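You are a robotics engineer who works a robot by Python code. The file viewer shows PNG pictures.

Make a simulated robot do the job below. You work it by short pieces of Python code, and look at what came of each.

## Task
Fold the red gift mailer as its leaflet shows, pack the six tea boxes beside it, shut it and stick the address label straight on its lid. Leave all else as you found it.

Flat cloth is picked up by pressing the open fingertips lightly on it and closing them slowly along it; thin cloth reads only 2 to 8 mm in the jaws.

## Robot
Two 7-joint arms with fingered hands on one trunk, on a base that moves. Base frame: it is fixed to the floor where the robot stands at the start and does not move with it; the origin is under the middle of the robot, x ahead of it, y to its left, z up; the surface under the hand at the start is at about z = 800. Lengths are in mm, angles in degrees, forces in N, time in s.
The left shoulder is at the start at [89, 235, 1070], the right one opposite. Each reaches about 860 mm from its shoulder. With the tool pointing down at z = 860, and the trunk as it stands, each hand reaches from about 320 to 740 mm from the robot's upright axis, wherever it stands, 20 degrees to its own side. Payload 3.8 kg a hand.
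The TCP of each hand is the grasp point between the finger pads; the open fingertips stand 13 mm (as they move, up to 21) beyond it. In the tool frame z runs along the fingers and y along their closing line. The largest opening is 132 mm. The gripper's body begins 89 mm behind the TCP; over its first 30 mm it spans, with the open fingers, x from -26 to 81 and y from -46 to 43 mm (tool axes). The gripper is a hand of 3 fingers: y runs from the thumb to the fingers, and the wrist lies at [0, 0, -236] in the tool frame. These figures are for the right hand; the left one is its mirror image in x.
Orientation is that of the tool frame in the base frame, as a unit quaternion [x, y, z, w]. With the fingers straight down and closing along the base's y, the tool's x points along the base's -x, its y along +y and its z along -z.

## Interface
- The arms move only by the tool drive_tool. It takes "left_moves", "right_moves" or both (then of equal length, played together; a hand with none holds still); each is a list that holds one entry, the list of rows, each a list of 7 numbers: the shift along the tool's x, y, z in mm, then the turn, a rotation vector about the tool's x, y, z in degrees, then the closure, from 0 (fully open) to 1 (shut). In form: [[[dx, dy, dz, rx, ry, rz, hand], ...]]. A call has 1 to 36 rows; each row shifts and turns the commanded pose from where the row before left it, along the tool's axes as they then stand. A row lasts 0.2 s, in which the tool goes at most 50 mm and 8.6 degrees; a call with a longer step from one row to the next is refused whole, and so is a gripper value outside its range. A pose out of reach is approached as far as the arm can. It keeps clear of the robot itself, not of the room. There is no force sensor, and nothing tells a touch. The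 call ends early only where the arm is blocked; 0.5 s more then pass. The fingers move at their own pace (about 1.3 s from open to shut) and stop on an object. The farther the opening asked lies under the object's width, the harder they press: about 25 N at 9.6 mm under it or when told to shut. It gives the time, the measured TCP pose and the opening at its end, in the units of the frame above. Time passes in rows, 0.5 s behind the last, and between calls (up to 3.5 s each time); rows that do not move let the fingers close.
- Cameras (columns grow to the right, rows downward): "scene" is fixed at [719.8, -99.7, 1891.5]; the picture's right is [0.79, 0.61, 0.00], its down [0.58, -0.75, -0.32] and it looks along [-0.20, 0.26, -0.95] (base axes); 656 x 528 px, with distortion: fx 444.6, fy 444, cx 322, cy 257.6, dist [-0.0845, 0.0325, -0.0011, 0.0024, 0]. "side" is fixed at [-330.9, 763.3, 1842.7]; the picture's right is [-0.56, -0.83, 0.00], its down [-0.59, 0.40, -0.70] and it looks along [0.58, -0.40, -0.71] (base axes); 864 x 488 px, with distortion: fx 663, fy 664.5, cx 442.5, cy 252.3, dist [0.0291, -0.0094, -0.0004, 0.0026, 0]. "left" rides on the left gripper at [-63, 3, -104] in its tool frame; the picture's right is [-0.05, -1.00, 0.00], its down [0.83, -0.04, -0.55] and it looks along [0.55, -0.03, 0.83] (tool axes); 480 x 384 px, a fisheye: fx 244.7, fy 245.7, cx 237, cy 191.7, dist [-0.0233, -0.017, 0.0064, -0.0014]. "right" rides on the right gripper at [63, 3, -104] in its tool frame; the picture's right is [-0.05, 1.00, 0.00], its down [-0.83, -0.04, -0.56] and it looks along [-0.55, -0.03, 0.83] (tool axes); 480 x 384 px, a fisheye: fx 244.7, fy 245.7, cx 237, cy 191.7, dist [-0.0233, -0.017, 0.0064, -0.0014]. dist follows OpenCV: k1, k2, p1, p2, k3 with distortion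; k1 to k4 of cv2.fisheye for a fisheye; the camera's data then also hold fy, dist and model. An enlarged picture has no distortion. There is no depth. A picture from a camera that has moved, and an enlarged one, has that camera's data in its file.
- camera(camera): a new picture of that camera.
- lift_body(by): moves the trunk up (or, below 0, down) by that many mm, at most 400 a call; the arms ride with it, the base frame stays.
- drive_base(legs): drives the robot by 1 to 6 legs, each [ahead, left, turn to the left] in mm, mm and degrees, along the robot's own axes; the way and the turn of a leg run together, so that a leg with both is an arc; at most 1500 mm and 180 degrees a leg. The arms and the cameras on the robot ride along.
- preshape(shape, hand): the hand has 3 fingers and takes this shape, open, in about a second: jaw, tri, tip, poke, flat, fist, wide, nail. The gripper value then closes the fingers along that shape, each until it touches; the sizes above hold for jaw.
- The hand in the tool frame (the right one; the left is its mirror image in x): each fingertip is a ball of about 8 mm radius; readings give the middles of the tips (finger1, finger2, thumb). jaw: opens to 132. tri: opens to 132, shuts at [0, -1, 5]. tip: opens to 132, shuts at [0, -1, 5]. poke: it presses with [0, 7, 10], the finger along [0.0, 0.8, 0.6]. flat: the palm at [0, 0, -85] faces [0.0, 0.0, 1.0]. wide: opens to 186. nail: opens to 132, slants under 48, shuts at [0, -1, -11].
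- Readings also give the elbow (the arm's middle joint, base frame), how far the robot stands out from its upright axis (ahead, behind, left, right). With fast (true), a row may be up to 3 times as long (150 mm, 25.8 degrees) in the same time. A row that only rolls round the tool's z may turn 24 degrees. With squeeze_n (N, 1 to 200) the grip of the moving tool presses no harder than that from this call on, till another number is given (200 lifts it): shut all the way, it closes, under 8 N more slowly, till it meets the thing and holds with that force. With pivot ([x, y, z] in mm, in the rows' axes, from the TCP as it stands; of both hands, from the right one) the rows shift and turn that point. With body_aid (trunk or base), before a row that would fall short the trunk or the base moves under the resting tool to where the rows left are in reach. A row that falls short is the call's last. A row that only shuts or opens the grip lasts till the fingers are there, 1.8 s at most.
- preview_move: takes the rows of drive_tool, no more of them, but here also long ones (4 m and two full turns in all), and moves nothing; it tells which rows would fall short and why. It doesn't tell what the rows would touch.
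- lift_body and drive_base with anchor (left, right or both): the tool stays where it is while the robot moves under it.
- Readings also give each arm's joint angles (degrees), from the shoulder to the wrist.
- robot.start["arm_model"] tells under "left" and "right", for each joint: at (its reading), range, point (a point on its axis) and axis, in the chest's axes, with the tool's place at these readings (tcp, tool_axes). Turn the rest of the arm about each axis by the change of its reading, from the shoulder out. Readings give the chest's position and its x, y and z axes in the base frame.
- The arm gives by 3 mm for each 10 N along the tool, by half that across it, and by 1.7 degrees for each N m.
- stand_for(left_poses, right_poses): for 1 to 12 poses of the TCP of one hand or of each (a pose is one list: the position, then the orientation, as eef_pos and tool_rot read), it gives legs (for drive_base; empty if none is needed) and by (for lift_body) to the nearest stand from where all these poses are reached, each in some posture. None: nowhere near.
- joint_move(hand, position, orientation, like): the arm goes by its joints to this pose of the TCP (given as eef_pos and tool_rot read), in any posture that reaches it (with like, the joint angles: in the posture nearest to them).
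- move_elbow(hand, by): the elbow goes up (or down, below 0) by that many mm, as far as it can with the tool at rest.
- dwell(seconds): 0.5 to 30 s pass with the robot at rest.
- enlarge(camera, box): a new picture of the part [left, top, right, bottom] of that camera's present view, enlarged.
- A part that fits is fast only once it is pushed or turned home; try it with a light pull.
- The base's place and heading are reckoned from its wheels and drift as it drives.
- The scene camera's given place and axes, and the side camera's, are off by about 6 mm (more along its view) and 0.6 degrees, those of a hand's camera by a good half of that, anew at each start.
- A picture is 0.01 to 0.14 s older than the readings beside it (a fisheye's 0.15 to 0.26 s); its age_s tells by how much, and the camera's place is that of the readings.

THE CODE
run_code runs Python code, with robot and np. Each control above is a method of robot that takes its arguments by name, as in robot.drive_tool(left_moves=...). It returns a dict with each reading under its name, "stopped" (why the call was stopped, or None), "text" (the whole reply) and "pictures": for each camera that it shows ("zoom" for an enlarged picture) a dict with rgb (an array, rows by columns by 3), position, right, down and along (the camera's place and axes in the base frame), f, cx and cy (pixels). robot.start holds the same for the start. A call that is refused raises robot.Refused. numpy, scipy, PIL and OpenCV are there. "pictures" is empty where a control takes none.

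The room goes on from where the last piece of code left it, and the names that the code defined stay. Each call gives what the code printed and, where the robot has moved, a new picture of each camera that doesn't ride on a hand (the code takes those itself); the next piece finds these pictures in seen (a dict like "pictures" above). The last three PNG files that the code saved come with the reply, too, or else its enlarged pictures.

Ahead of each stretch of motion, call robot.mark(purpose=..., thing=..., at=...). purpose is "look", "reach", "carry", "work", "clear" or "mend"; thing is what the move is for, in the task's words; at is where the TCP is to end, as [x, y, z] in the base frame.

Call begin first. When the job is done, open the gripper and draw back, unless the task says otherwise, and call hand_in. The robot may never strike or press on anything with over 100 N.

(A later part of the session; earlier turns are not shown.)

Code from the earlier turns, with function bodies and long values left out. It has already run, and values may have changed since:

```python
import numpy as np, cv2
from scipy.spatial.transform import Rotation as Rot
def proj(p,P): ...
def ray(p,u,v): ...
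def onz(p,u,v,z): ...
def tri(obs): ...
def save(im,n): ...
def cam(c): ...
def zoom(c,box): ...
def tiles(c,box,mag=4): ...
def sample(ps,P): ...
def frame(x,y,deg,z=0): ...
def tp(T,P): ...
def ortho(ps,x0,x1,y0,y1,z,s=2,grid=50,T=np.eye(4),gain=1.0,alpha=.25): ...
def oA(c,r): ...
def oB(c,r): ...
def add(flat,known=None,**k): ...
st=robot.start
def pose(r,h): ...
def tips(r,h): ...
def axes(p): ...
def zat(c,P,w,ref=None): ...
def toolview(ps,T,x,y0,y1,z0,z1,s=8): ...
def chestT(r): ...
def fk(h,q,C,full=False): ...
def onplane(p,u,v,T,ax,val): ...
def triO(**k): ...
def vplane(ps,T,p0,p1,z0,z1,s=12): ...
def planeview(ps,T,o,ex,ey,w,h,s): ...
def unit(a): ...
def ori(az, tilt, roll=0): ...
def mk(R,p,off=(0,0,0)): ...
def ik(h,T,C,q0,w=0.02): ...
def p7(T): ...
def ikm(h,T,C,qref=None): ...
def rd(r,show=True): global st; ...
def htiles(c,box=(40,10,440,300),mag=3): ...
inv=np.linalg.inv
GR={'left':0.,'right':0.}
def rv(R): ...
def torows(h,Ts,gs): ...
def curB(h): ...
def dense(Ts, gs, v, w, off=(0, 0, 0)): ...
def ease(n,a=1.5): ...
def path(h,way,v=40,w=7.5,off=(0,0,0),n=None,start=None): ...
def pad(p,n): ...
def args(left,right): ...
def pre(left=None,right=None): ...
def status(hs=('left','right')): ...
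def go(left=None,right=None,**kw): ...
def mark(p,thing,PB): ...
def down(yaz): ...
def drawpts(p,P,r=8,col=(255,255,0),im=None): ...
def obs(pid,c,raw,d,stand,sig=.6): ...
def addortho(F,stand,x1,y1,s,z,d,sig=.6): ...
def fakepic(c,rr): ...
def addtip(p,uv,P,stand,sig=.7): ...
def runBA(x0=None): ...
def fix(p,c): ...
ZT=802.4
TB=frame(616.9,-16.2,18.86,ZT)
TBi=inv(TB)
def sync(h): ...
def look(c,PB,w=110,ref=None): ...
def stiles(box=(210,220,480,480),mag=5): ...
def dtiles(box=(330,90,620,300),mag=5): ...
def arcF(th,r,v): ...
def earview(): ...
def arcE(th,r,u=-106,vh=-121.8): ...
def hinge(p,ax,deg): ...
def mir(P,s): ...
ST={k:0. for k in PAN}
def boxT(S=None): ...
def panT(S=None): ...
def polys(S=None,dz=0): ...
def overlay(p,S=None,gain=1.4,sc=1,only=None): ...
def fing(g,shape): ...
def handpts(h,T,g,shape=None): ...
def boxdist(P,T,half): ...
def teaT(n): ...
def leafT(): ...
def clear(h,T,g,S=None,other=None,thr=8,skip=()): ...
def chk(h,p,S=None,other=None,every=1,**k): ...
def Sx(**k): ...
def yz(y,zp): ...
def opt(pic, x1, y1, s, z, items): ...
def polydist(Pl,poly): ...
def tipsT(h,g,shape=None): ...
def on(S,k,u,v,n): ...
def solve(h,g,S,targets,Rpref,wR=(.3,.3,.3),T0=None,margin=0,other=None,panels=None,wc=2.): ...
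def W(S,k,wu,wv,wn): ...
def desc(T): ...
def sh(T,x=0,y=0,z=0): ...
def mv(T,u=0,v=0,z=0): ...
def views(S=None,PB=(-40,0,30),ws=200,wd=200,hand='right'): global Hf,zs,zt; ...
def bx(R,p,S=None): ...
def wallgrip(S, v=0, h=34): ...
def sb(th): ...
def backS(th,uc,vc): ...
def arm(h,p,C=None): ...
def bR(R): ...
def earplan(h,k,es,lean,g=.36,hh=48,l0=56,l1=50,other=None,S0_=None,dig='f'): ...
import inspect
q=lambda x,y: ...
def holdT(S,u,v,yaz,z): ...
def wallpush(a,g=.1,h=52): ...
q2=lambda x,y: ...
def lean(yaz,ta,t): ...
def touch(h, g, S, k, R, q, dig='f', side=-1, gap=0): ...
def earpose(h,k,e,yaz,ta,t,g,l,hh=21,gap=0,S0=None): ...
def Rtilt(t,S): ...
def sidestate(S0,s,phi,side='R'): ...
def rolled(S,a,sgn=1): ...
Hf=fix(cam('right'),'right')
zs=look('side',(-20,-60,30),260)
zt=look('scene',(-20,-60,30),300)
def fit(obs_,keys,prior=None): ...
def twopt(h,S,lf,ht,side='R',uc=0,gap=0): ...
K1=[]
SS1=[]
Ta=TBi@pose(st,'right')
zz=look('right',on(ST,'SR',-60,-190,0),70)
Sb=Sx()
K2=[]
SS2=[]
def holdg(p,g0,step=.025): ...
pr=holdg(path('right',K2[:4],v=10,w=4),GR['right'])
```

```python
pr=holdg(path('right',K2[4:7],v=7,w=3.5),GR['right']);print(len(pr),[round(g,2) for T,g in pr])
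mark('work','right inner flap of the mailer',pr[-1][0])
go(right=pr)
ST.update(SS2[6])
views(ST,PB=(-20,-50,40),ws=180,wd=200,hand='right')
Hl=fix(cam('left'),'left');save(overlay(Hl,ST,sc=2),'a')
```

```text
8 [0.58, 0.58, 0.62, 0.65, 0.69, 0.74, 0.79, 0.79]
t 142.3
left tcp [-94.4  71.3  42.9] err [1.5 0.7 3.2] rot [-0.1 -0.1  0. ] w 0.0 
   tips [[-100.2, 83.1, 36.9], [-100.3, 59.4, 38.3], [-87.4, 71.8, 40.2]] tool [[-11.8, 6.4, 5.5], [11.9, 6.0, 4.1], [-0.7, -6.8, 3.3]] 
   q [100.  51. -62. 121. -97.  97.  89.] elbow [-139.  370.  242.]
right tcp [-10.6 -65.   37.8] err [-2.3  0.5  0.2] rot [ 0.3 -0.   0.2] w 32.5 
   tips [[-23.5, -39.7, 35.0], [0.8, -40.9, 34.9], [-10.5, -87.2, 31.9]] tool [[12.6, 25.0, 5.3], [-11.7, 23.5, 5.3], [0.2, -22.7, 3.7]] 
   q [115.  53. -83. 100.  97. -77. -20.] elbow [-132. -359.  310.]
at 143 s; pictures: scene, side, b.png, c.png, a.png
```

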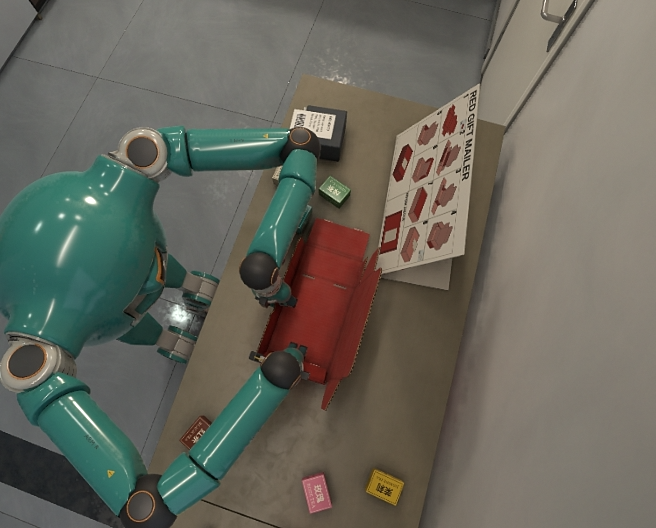

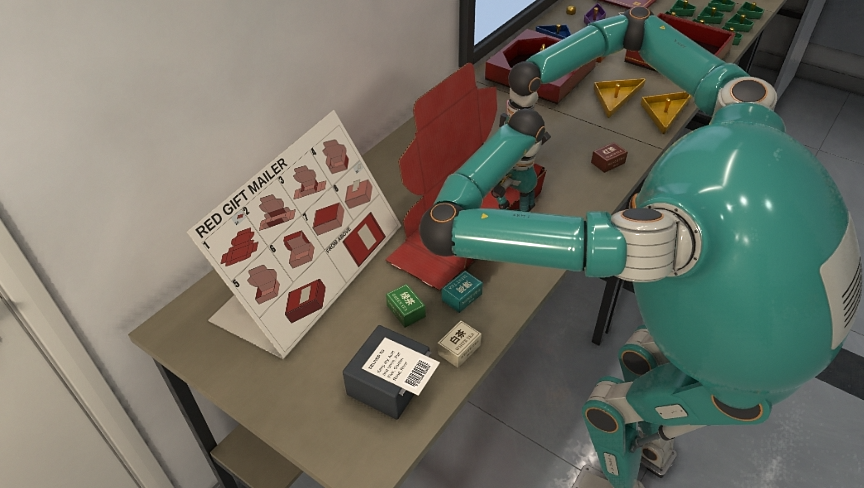

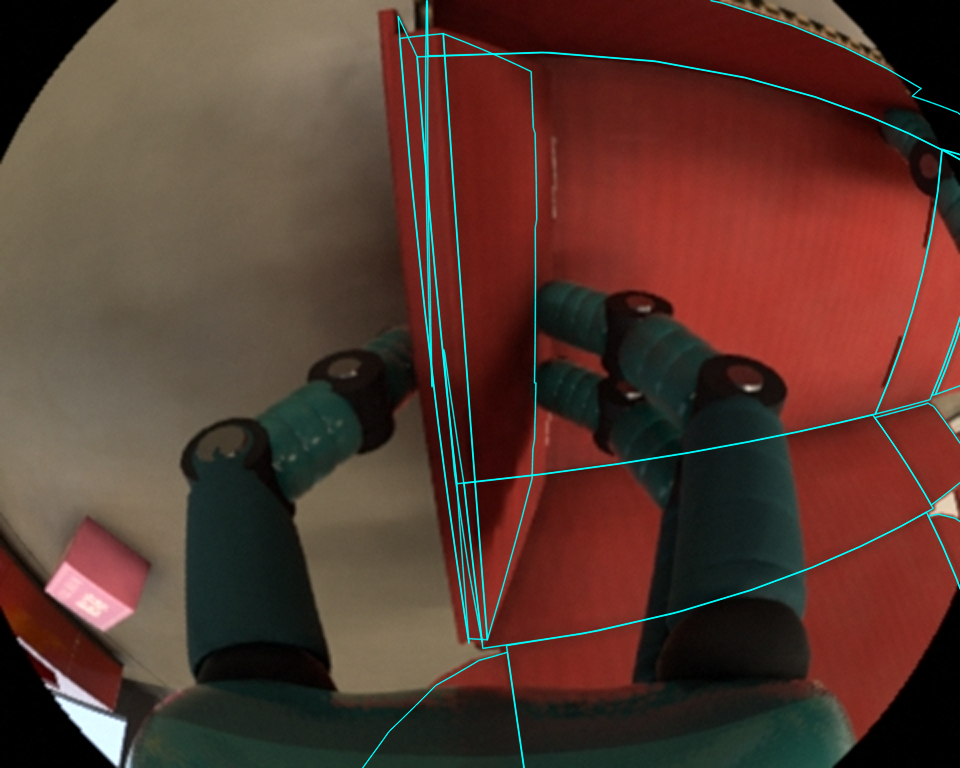

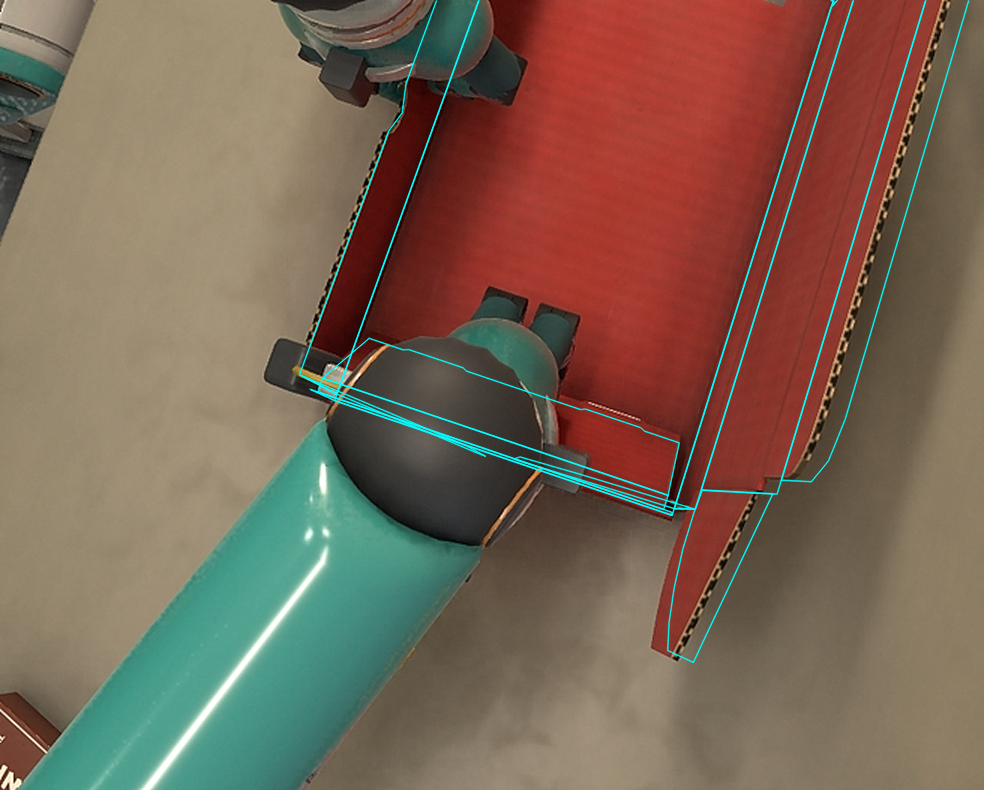

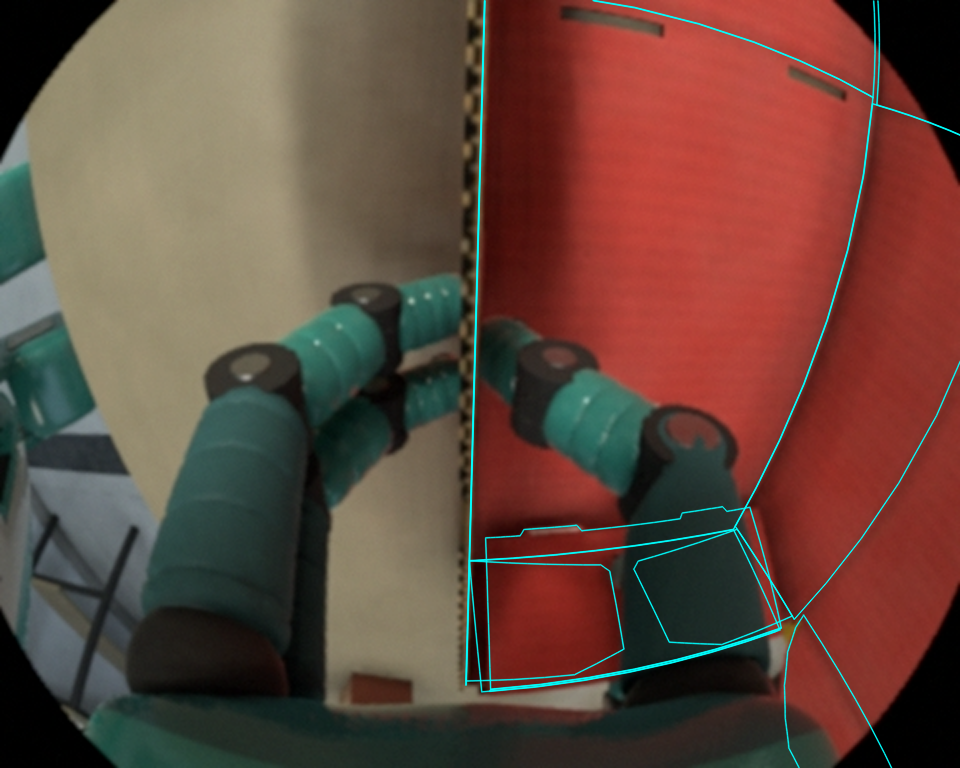

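```python
pr=holdg(path('right',[K2[7]],v=4,w=2),GR['right'])+[(K2[7][0],1.)];print(len(pr),[round(g,2) for T,g in pr])
mark('work','right inner flap of the mailer, tabs into the slots',pr[-1][0])
go(right=pr,squeeze_n=25)
ST.update(sidestate(ST,90,180))
Hf=fix(cam('right'),'right');save(overlay(Hf,ST,sc=2),'a')
z1=look('right',on(ST,'floor',-42,-112,5),45);z2=look('left',on(ST,'floor',-30,-112,10),70)
save(z1['rgb'],'b');save(z2['rgb'],'c')
```

```text
5 [0.79, 0.86, 0.9, 0.9, 1.0]
t 144.7
left tcp [-94.1  71.3  43. ] err [1.8 0.7 3.3] rot [-0.1 -0.1  0. ] w 0.0 
   tips [[-99.9, 83.1, 37.0], [-100.0, 59.4, 38.4], [-87.1, 71.8, 40.3]] tool [[-11.8, 6.4, 5.5], [11.9, 6.0, 4.1], [-0.7, -6.8, 3.3]] 
   q [100.  51. -62. 121. -97.  97.  89.] elbow [-139.  370.  242.]
right tcp [-10.8 -72.6  33.1] err [-2.6 -1.1  1.2] rot [ 0.1 -0.1  0.2] w 19.0 
   tips [[-22.7, -58.9, 29.9], [1.0, -58.8, 29.3], [-10.1, -85.7, 32.3]] tool [[11.8, 13.8, 3.3], [-11.9, 13.6, 4.0], [-0.5, -13.1, 0.6]] 
   q [116.  51. -84.  98.  96. -80. -18.] elbow [-129. -348.  311.]
at 145 s; pictures: scene, side, a.png, b.png, c.png
```

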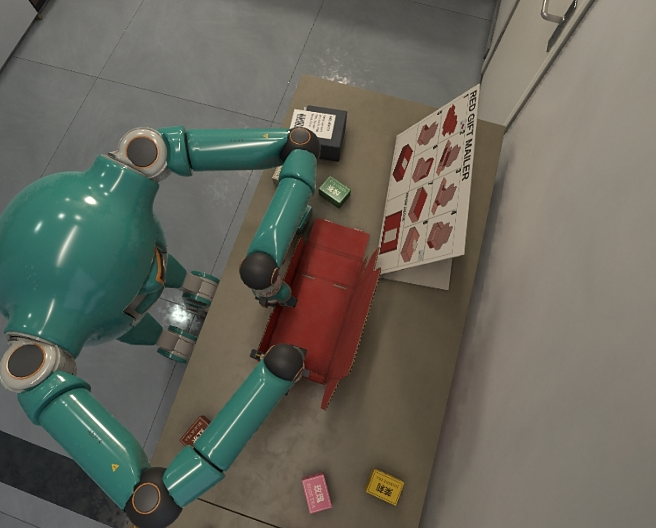

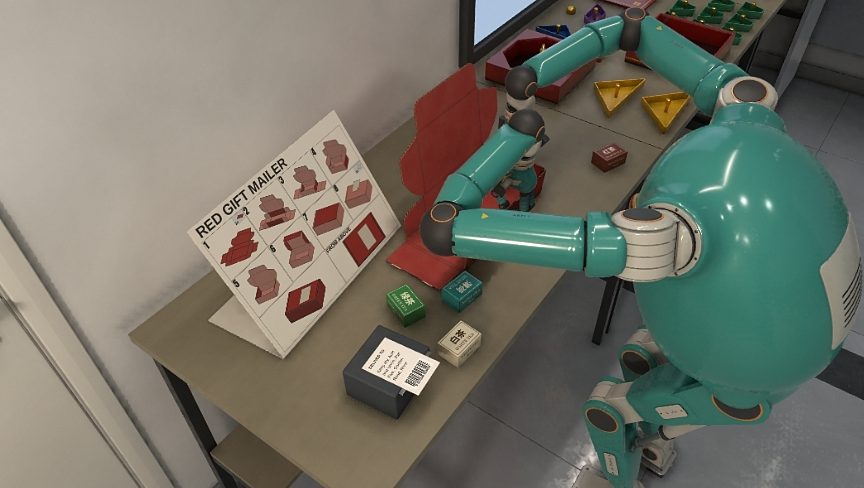

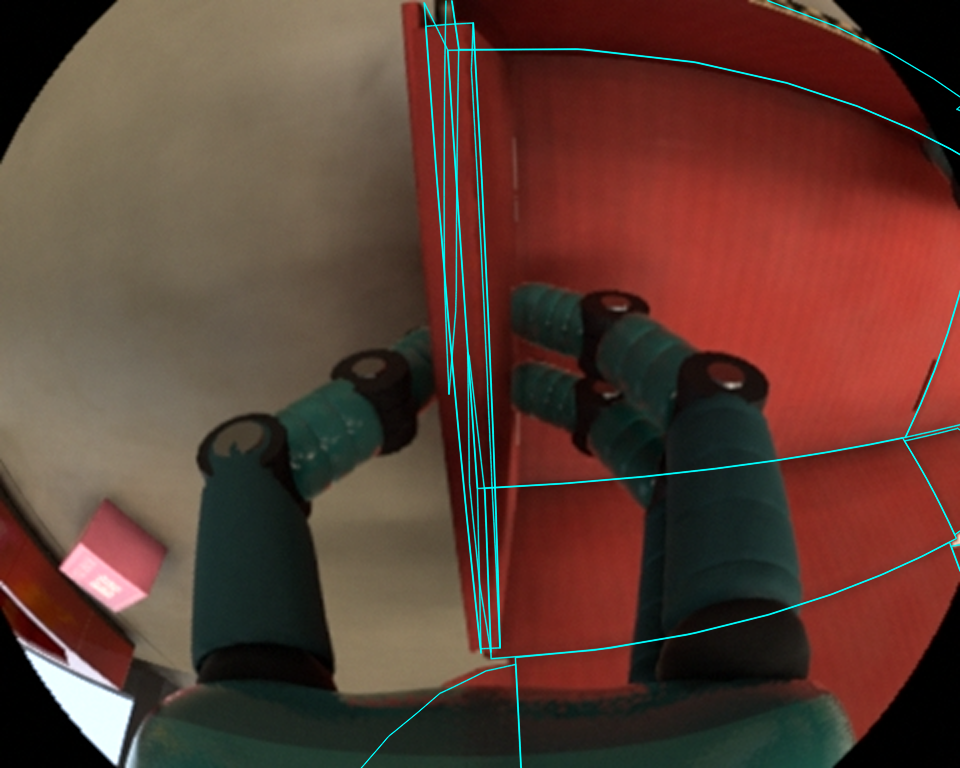

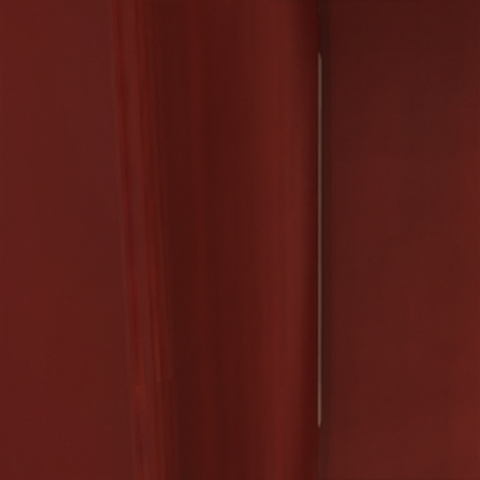

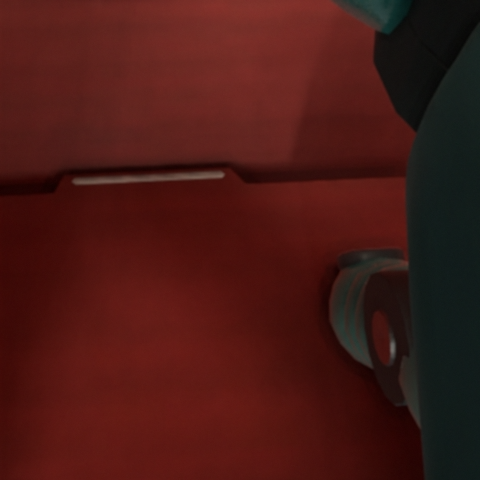

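```python
r=robot.camera(camera='right');print(r['text'][:900])
z1=look('right',on(ST,'floor',-42,-112,5),90);z2=look('left',on(ST,'floor',-45,-112,10),60)
save(overlay(z1,ST,gain=2.2,sc=1.5),'b');save(overlay(z2,ST,gain=2.2,sc=1.5),'c')
```

```text
taken
at 145 s; pictures: b.png, c.png
```

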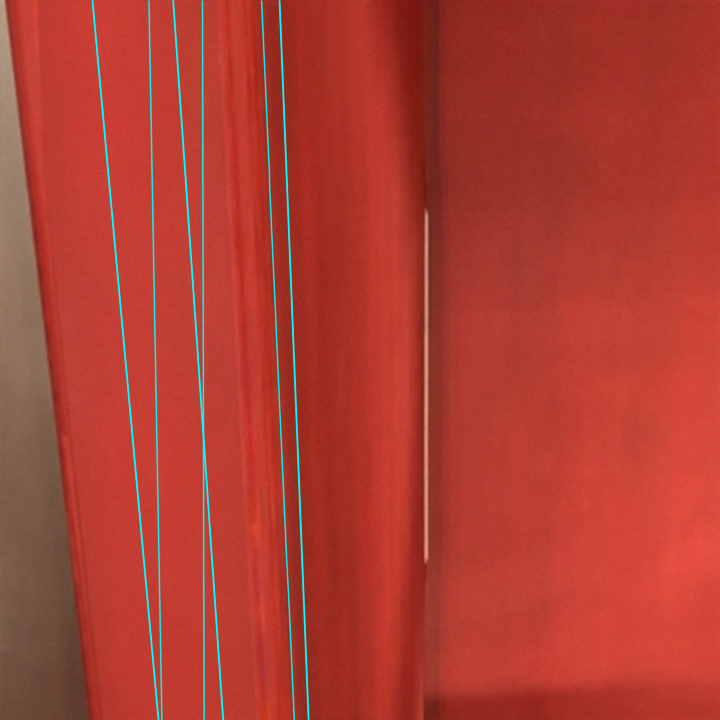

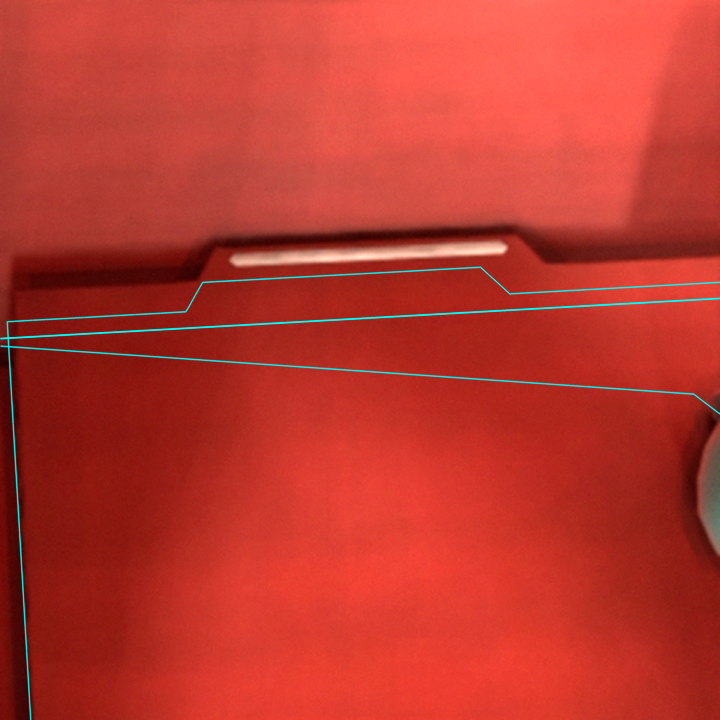

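```python
T=mv(curB('right'),0,0,2)
go(right=[(T,1.),(T,1.),(T,1.)],squeeze_n=45)
Hf=fix(cam('right'),'right');save(overlay(Hf,ST,sc=2),'a')
z1=look('right',on(ST,'floor',-42,-112,5),90);z2=look('left',on(ST,'floor',-45,-112,10),60)
save(overlay(z1,ST,gain=2.2,sc=1.5),'b');save(overlay(z2,ST,gain=2.2,sc=1.5),'c')
```

```text
t 145.8
left tcp [-94.1  71.3  42.9] err [1.8 0.7 3.2] rot [-0.1 -0.1  0. ] w 0.0 
   tips [[-99.9, 83.1, 36.9], [-100.0, 59.4, 38.3], [-87.1, 71.8, 40.2]] tool [[-11.8, 6.4, 5.5], [11.9, 6.0, 4.1], [-0.7, -6.8, 3.3]] 
   q [100.  51. -62. 121. -97.  97.  89.] elbow [-139.  370.  242.]
right tcp [-10.9 -72.9  33.6] err [-2.8 -1.4 -0.3] rot [ 0.1 -0.1  0.2] w 18.0 
   tips [[-22.9, -59.2, 30.4], [0.8, -59.1, 29.8], [-10.3, -86.0, 32.8]] tool [[11.8, 13.8, 3.3], [-11.9, 13.6, 4.0], [-0.5, -13.1, 0.6]] 
   q [116.  51. -84.  99.  96. -80. -18.] elbow [-130. -349.  313.]
at 146 s; pictures: scene, side, a.png, b.png, c.png
```

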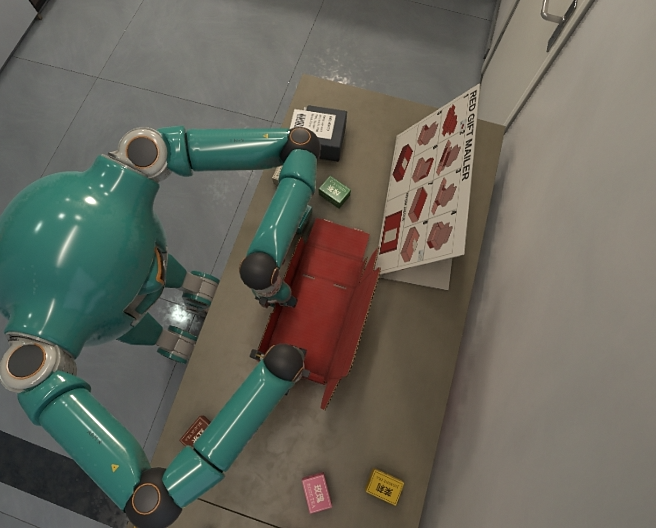

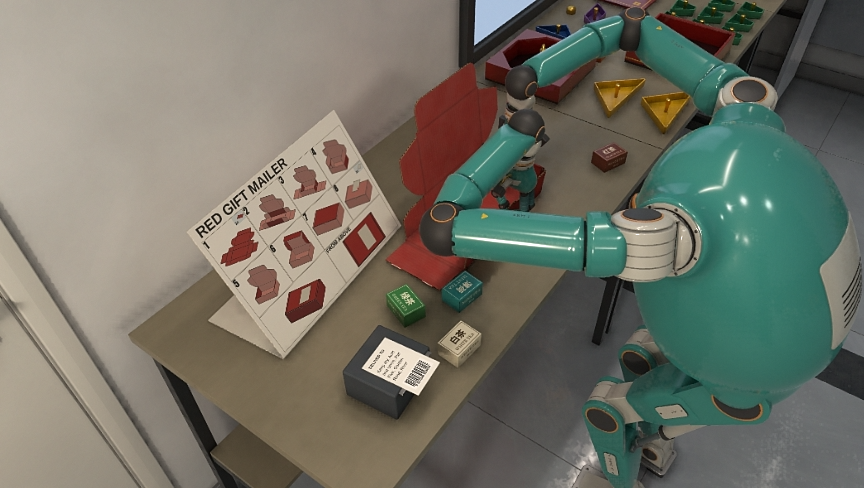

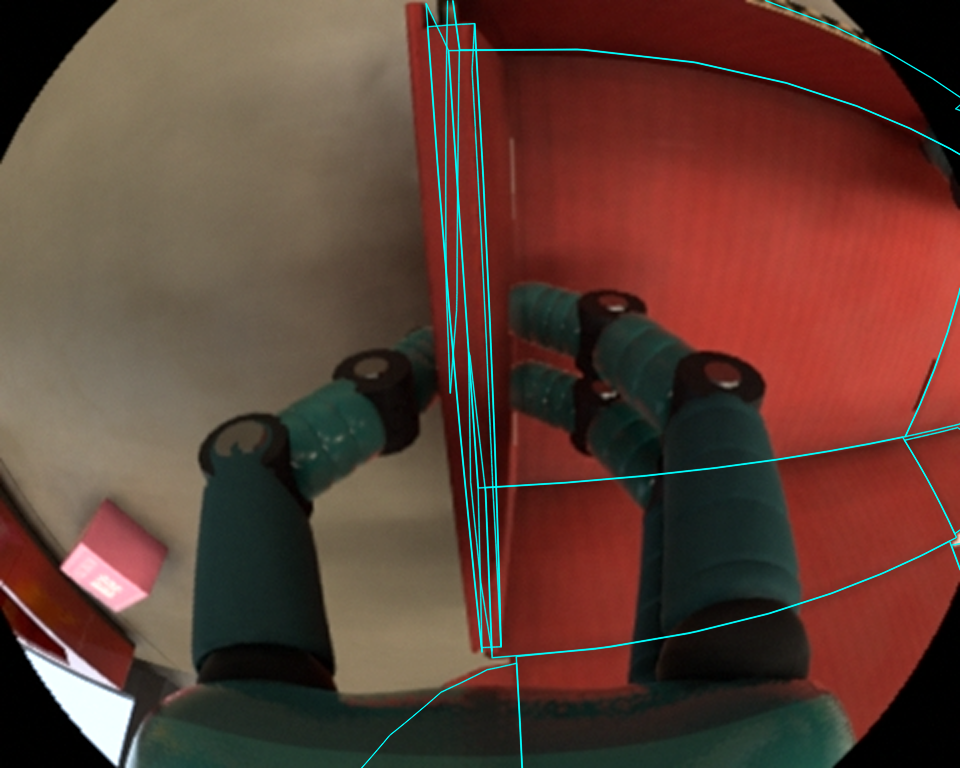

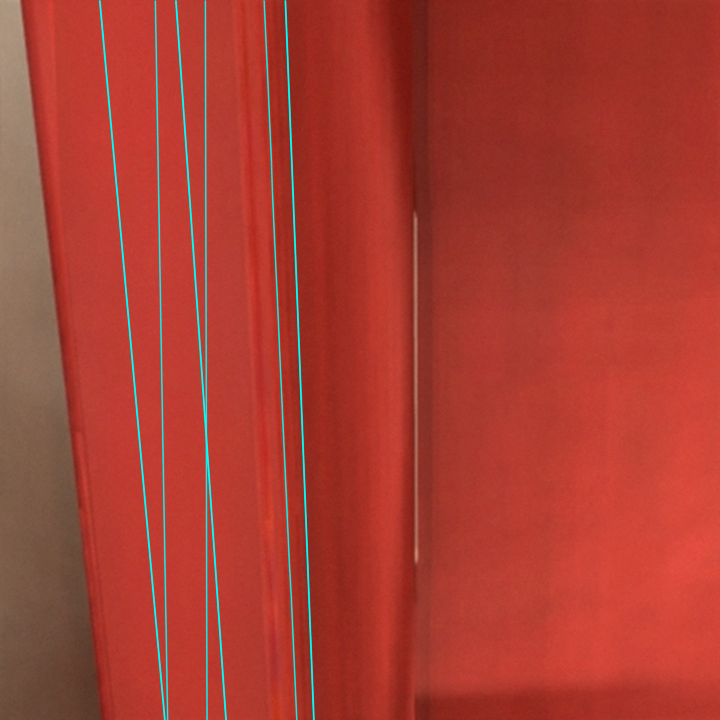

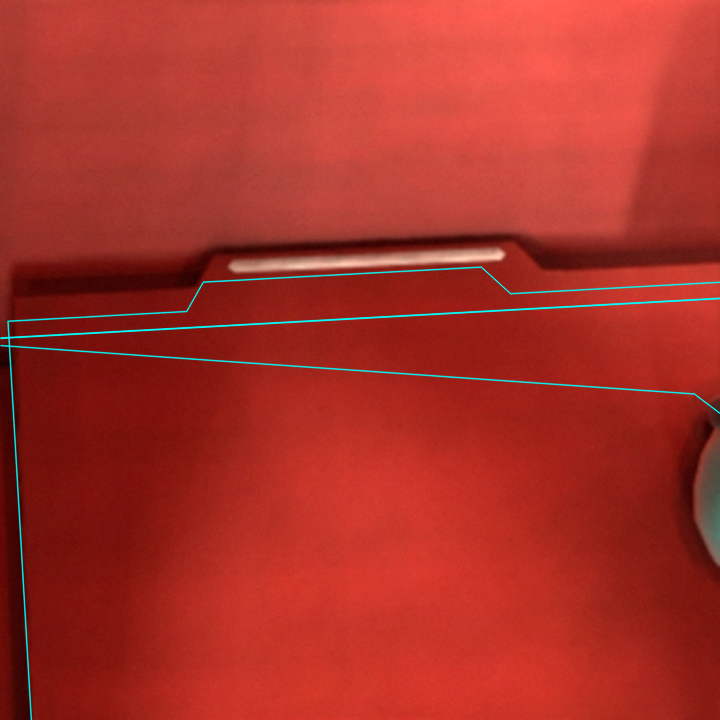

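```python
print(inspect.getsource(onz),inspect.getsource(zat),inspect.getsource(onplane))
def bl(pic,px,z,sc=1.5):
    px=((px[0]+.5)/sc-.5,(px[1]+.5)/sc-.5);P=onz(pic,px,ZT+z)
    return tp(inv(TB@boxT()),P).round(1)
for n,px,z in (('ridge outer',(55,360),77),('ridge in1',(258,360),77),('ridge in2',(290,360),77),('tab a',(416,212),2),('tab b',(416,562),2),('shadow',(432,360),1)): print(n,bl(z1,px,z))
for n,px,z in (('tab a',(228,267),2),('tab b',(505,254),2),('tab tip',(360,243),1),('edge',(620,266),4),('corner',(15,296),4)): print(n,bl(z2,px,z))
print(tp(inv(TB@boxT()),z1['position']).round(1),tp(inv(TB@boxT()),z2['position']).round(1))
z3=look('right',on(ST,'floor',-76,-120,72),30);save(overlay(z3,ST,gain=2.2,sc=1.5,only=['floor']),'a')
z4=look('right',on(ST,'floor',76,-120,60),60);save(overlay(z4,ST,gain=2.2,sc=1.5,only=['floor']),'b')
z5=look('side',on(ST,'floor',-70,-120,50),70);save(overlay(z5,ST,gain=2.,sc=1.,only=['floor']),'c')
```

```text
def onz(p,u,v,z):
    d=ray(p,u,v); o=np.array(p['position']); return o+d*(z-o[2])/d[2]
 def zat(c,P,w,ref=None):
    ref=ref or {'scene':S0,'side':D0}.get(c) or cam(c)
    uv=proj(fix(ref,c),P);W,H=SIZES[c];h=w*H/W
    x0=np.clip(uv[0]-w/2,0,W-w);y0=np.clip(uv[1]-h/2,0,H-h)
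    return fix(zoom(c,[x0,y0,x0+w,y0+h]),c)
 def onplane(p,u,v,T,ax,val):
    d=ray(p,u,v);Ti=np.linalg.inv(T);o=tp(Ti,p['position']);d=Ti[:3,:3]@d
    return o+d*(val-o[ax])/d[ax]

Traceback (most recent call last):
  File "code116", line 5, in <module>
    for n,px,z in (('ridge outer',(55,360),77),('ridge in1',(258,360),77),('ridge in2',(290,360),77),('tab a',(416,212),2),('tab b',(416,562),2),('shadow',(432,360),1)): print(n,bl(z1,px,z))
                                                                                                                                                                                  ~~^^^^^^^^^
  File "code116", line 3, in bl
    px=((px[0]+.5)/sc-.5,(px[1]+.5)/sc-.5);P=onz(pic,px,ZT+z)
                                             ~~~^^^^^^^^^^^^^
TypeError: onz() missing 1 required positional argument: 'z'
at 146 s; pictures: none, as the robot has not moved
```

```python
def bl(pic,px,z,sc=1.5,S=None,ax=2):
    return onplane(pic,(px[0]+.5)/sc-.5,(px[1]+.5)/sc-.5,TB@boxT(S),ax,z).round(1)
for n,px,z in (('ridge outer',(55,360),76),('ridge in1',(258,360),76),('ridge in2',(290,360),76),('tab a',(416,212),1),('tab b',(416,562),1),('shadow',(432,360),0)): print(n,bl(z1,px,z))
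for n,px,z in (('tab a',(228,267),1),('tab b',(505,254),1),('tab tip',(360,243),0),('edge',(620,266),3),('corner',(15,296),3)): print(n,bl(z2,px,z))
print(tp(inv(TB@boxT()),z1['position']).round(1),tp(inv(TB@boxT()),z2['position']).round(1))
z3=look('right',on(ST,'floor',-76,-120,72),70);save(overlay(z3,ST,gain=2.2,sc=1.5,only=['floor']),'a')
z4=look('right',on(ST,'floor',76,-120,60),70);save(overlay(z4,ST,gain=2.2,sc=1.5,only=['floor']),'b')
z5=look('side',on(ST,'floor',-70,-120,50),70);save(overlay(z5,ST,gain=2.,sc=1.,only=['floor']),'c')
```

```text
ridge outer [ -56.4 -125.7   76. ]
ridge in1 [ -56.  -118.7   76. ]
ridge in2 [ -55.9 -117.6   76. ]
tab a [ -53.2 -106.9    1. ]
tab b [ -28.5 -107.     1. ]
shadow [ -43.2 -105.7    0. ]
tab a [ -53.3 -113.2    1. ]
tab b [ -27.7 -113.5    1. ]
tab tip [ -41.  -112.1    0. ]
edge [ -17.5 -113.4    3. ]
corner [ -72.8 -113.     3. ]
[ -66.2 -118.5  140.2] [-93.7  88.8 148.4]
at 146 s; pictures: a.png, b.png, c.png
```

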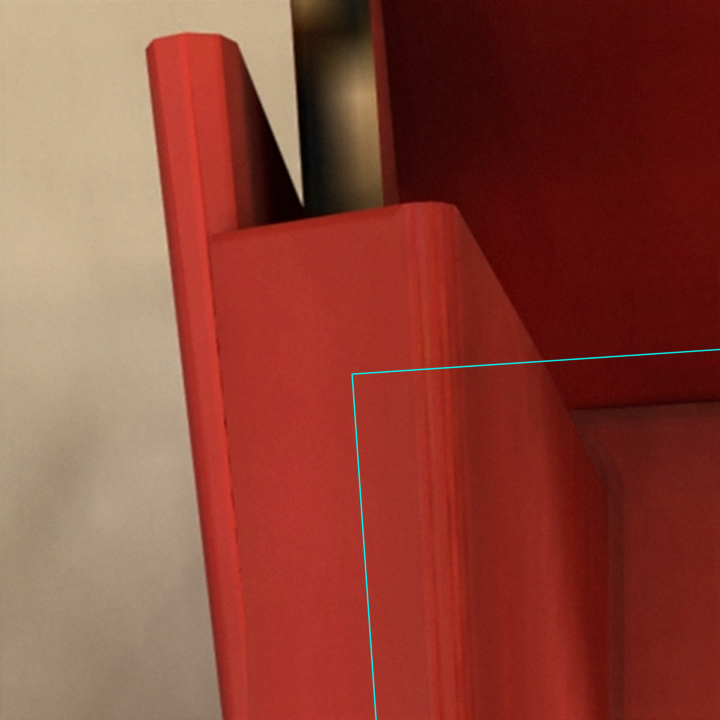

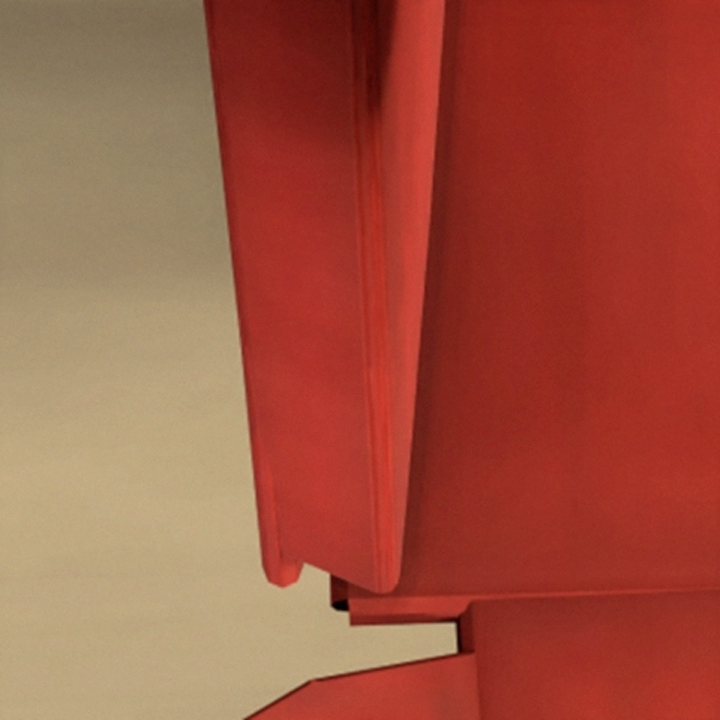

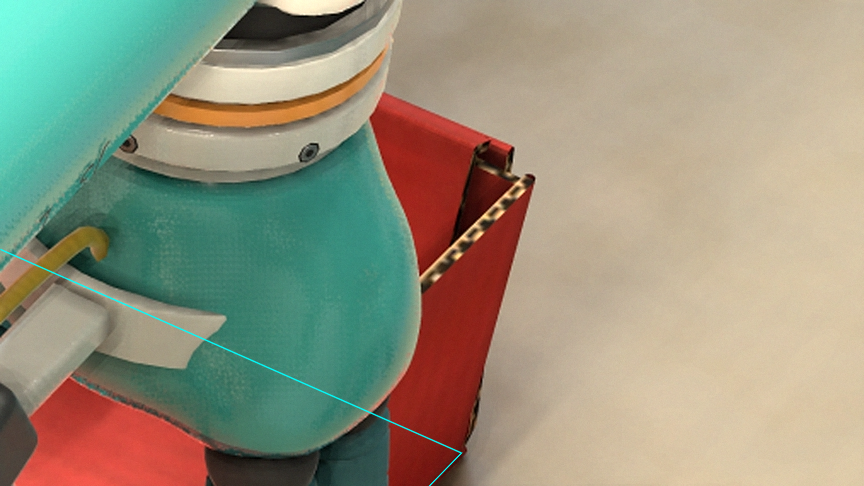

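```python
Tc=curB('right')
def rollu(T,a,off=(0,0,4.8)):
    c=tp(T,off);R=Rot.from_rotvec(boxT()[:3,0]*np.radians(a)).as_matrix()@T[:3,:3];return mk(R,c,off)
T12=rollu(Tc,12);print(desc(Tc),desc(T12))
go(right=path('right',[T12],v=5,w=3))
def tabviews():
    global Hf,z1,z2
    Hf=fix(cam('right'),'right');save(overlay(Hf,ST,sc=2,only=['floor']),'a')
    z1=look('right',on(ST,'floor',-42,-112,5),120);z2=look('left',on(ST,'floor',-45,-112,10),60)
    save(overlay(z1,ST,gain=2.2,sc=1.5,only=['floor']),'b');save(overlay(z2,ST,gain=2.2,sc=1.5),'c')
tabviews()
```

```text
tcp [ -8. -72.  34.] tilt 1 toward 91 yaz 91 tcp [ -8. -73.  34.] tilt 13 toward 91 yaz 91
t 147.2
left tcp [-94.2  71.3  42.9] err [1.7 0.7 3.2] rot [-0.1 -0.1  0. ] w 0.0 
   tips [[-100.0, 83.2, 36.9], [-100.1, 59.5, 38.3], [-87.2, 71.9, 40.2]] tool [[-11.8, 6.4, 5.5], [11.9, 6.0, 4.1], [-0.7, -6.8, 3.3]] 
   q [100.  51. -62. 121. -97.  97.  89.] elbow [-139.  370.  242.]
right tcp [-10.  -72.7  33.9] err [-1.9 -0.2  0.1] rot [-0.4 -0.   0.1] w 17.2 
   tips [[-22.1, -58.1, 31.8], [1.7, -58.4, 32.9], [-10.1, -83.6, 30.0]] tool [[11.9, 13.9, 5.2], [-11.9, 13.6, 4.0], [0.2, -11.5, 1.5]] 
   q [111.  58. -80. 102.  98. -72. -23.] elbow [-145. -387.  297.]
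at 147 s; pictures: scene, side, a.png, b.png, c.png
```

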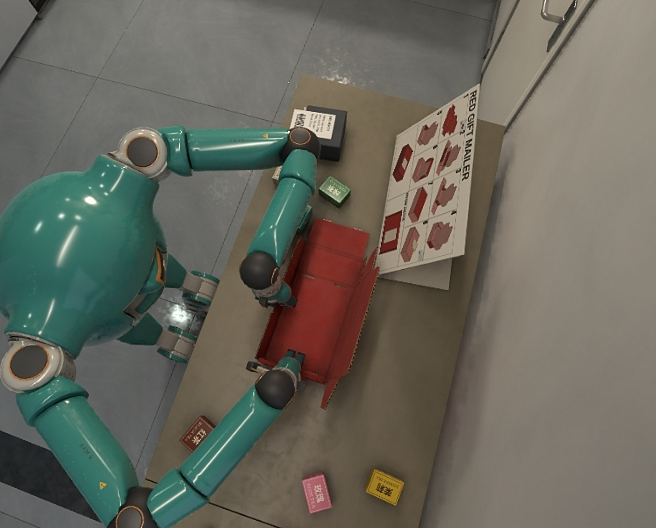

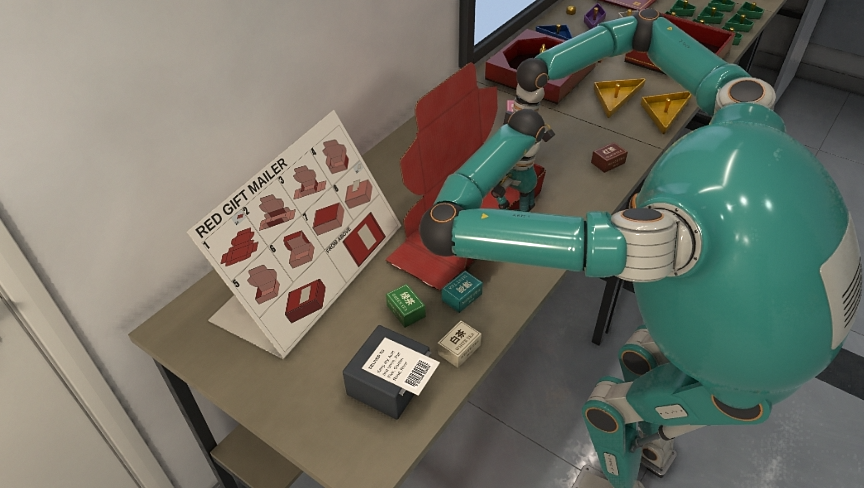

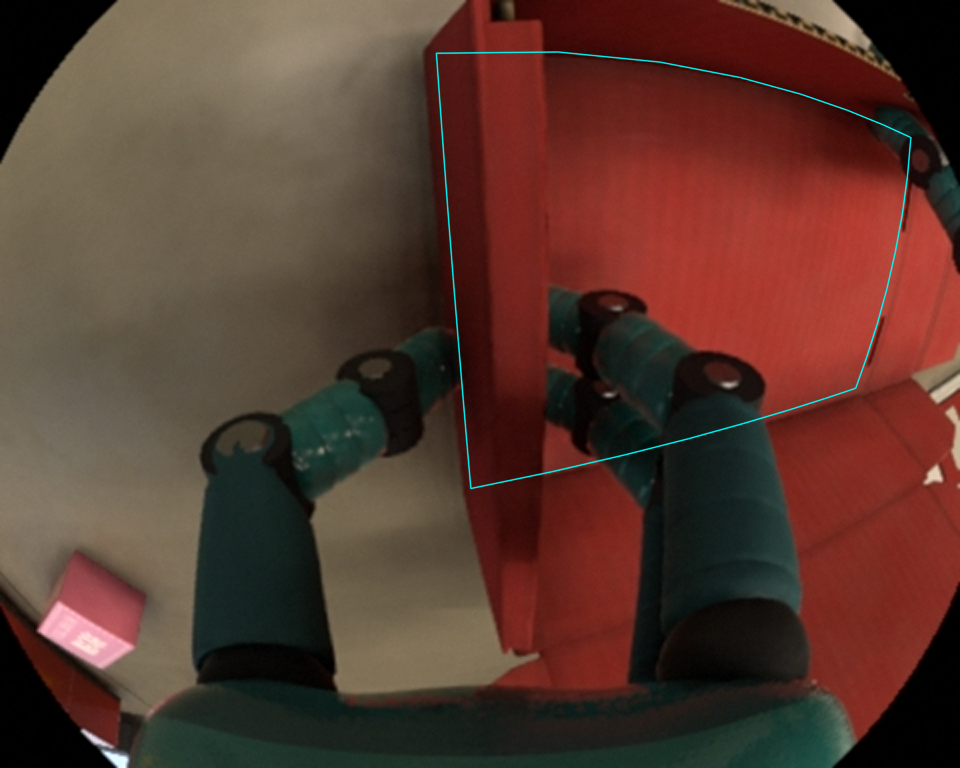

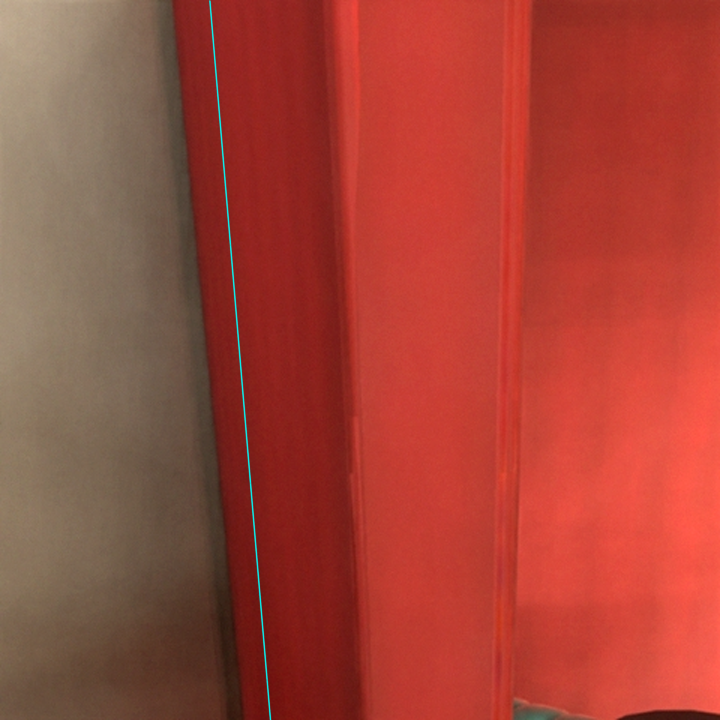

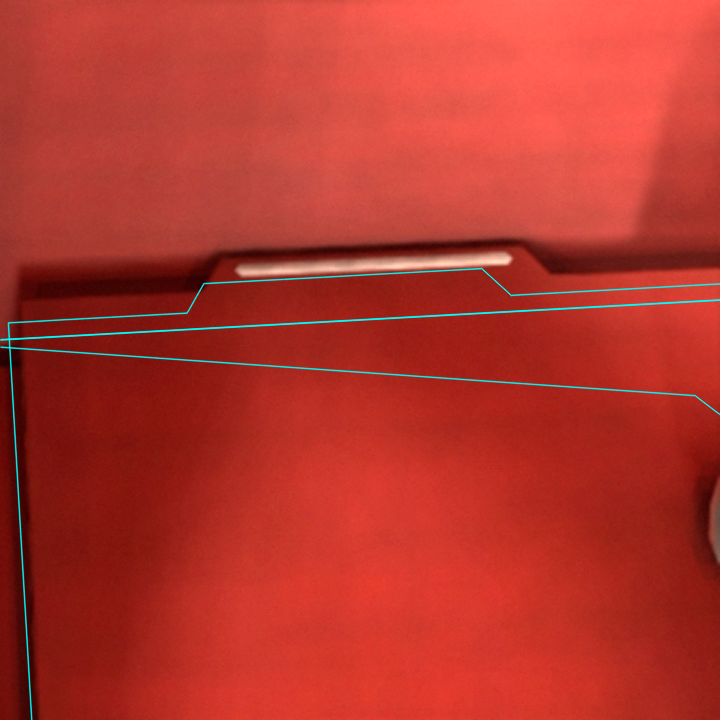

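```python
T=curB('right')
r=go(right=[(T,1.)],squeeze_n=80)
print([l for l in r['text'].split('\n') if 'squeez' in l or 'press' in l or 'grip' in l])
tabviews()
```

```text
t 147.5
left tcp [-94.3  71.3  42.9] err [1.6 0.7 3.2] rot [-0.1 -0.1  0. ] w 0.0 
   tips [[-100.1, 83.2, 36.9], [-100.2, 59.5, 38.3], [-87.3, 71.9, 40.2]] tool [[-11.8, 6.4, 5.5], [11.9, 6.0, 4.1], [-0.7, -6.8, 3.3]] 
   q [100.  51. -62. 121. -97.  97.  89.] elbow [-139.  370.  242.]
right tcp [-10.  -72.7  34. ] err [-1.9 -0.2  0.2] rot [-0.4 -0.   0.1] w 17.2 
   tips [[-22.1, -58.1, 31.9], [1.7, -58.4, 33.0], [-10.1, -83.6, 30.1]] tool [[11.9, 13.9, 5.2], [-11.9, 13.6, 4.0], [0.2, -11.5, 1.5]] 
   q [111.  58. -80. 102.  98. -72. -23.] elbow [-145. -387.  297.]
[]
at 148 s; pictures: scene, side, a.png, b.png, c.png
```

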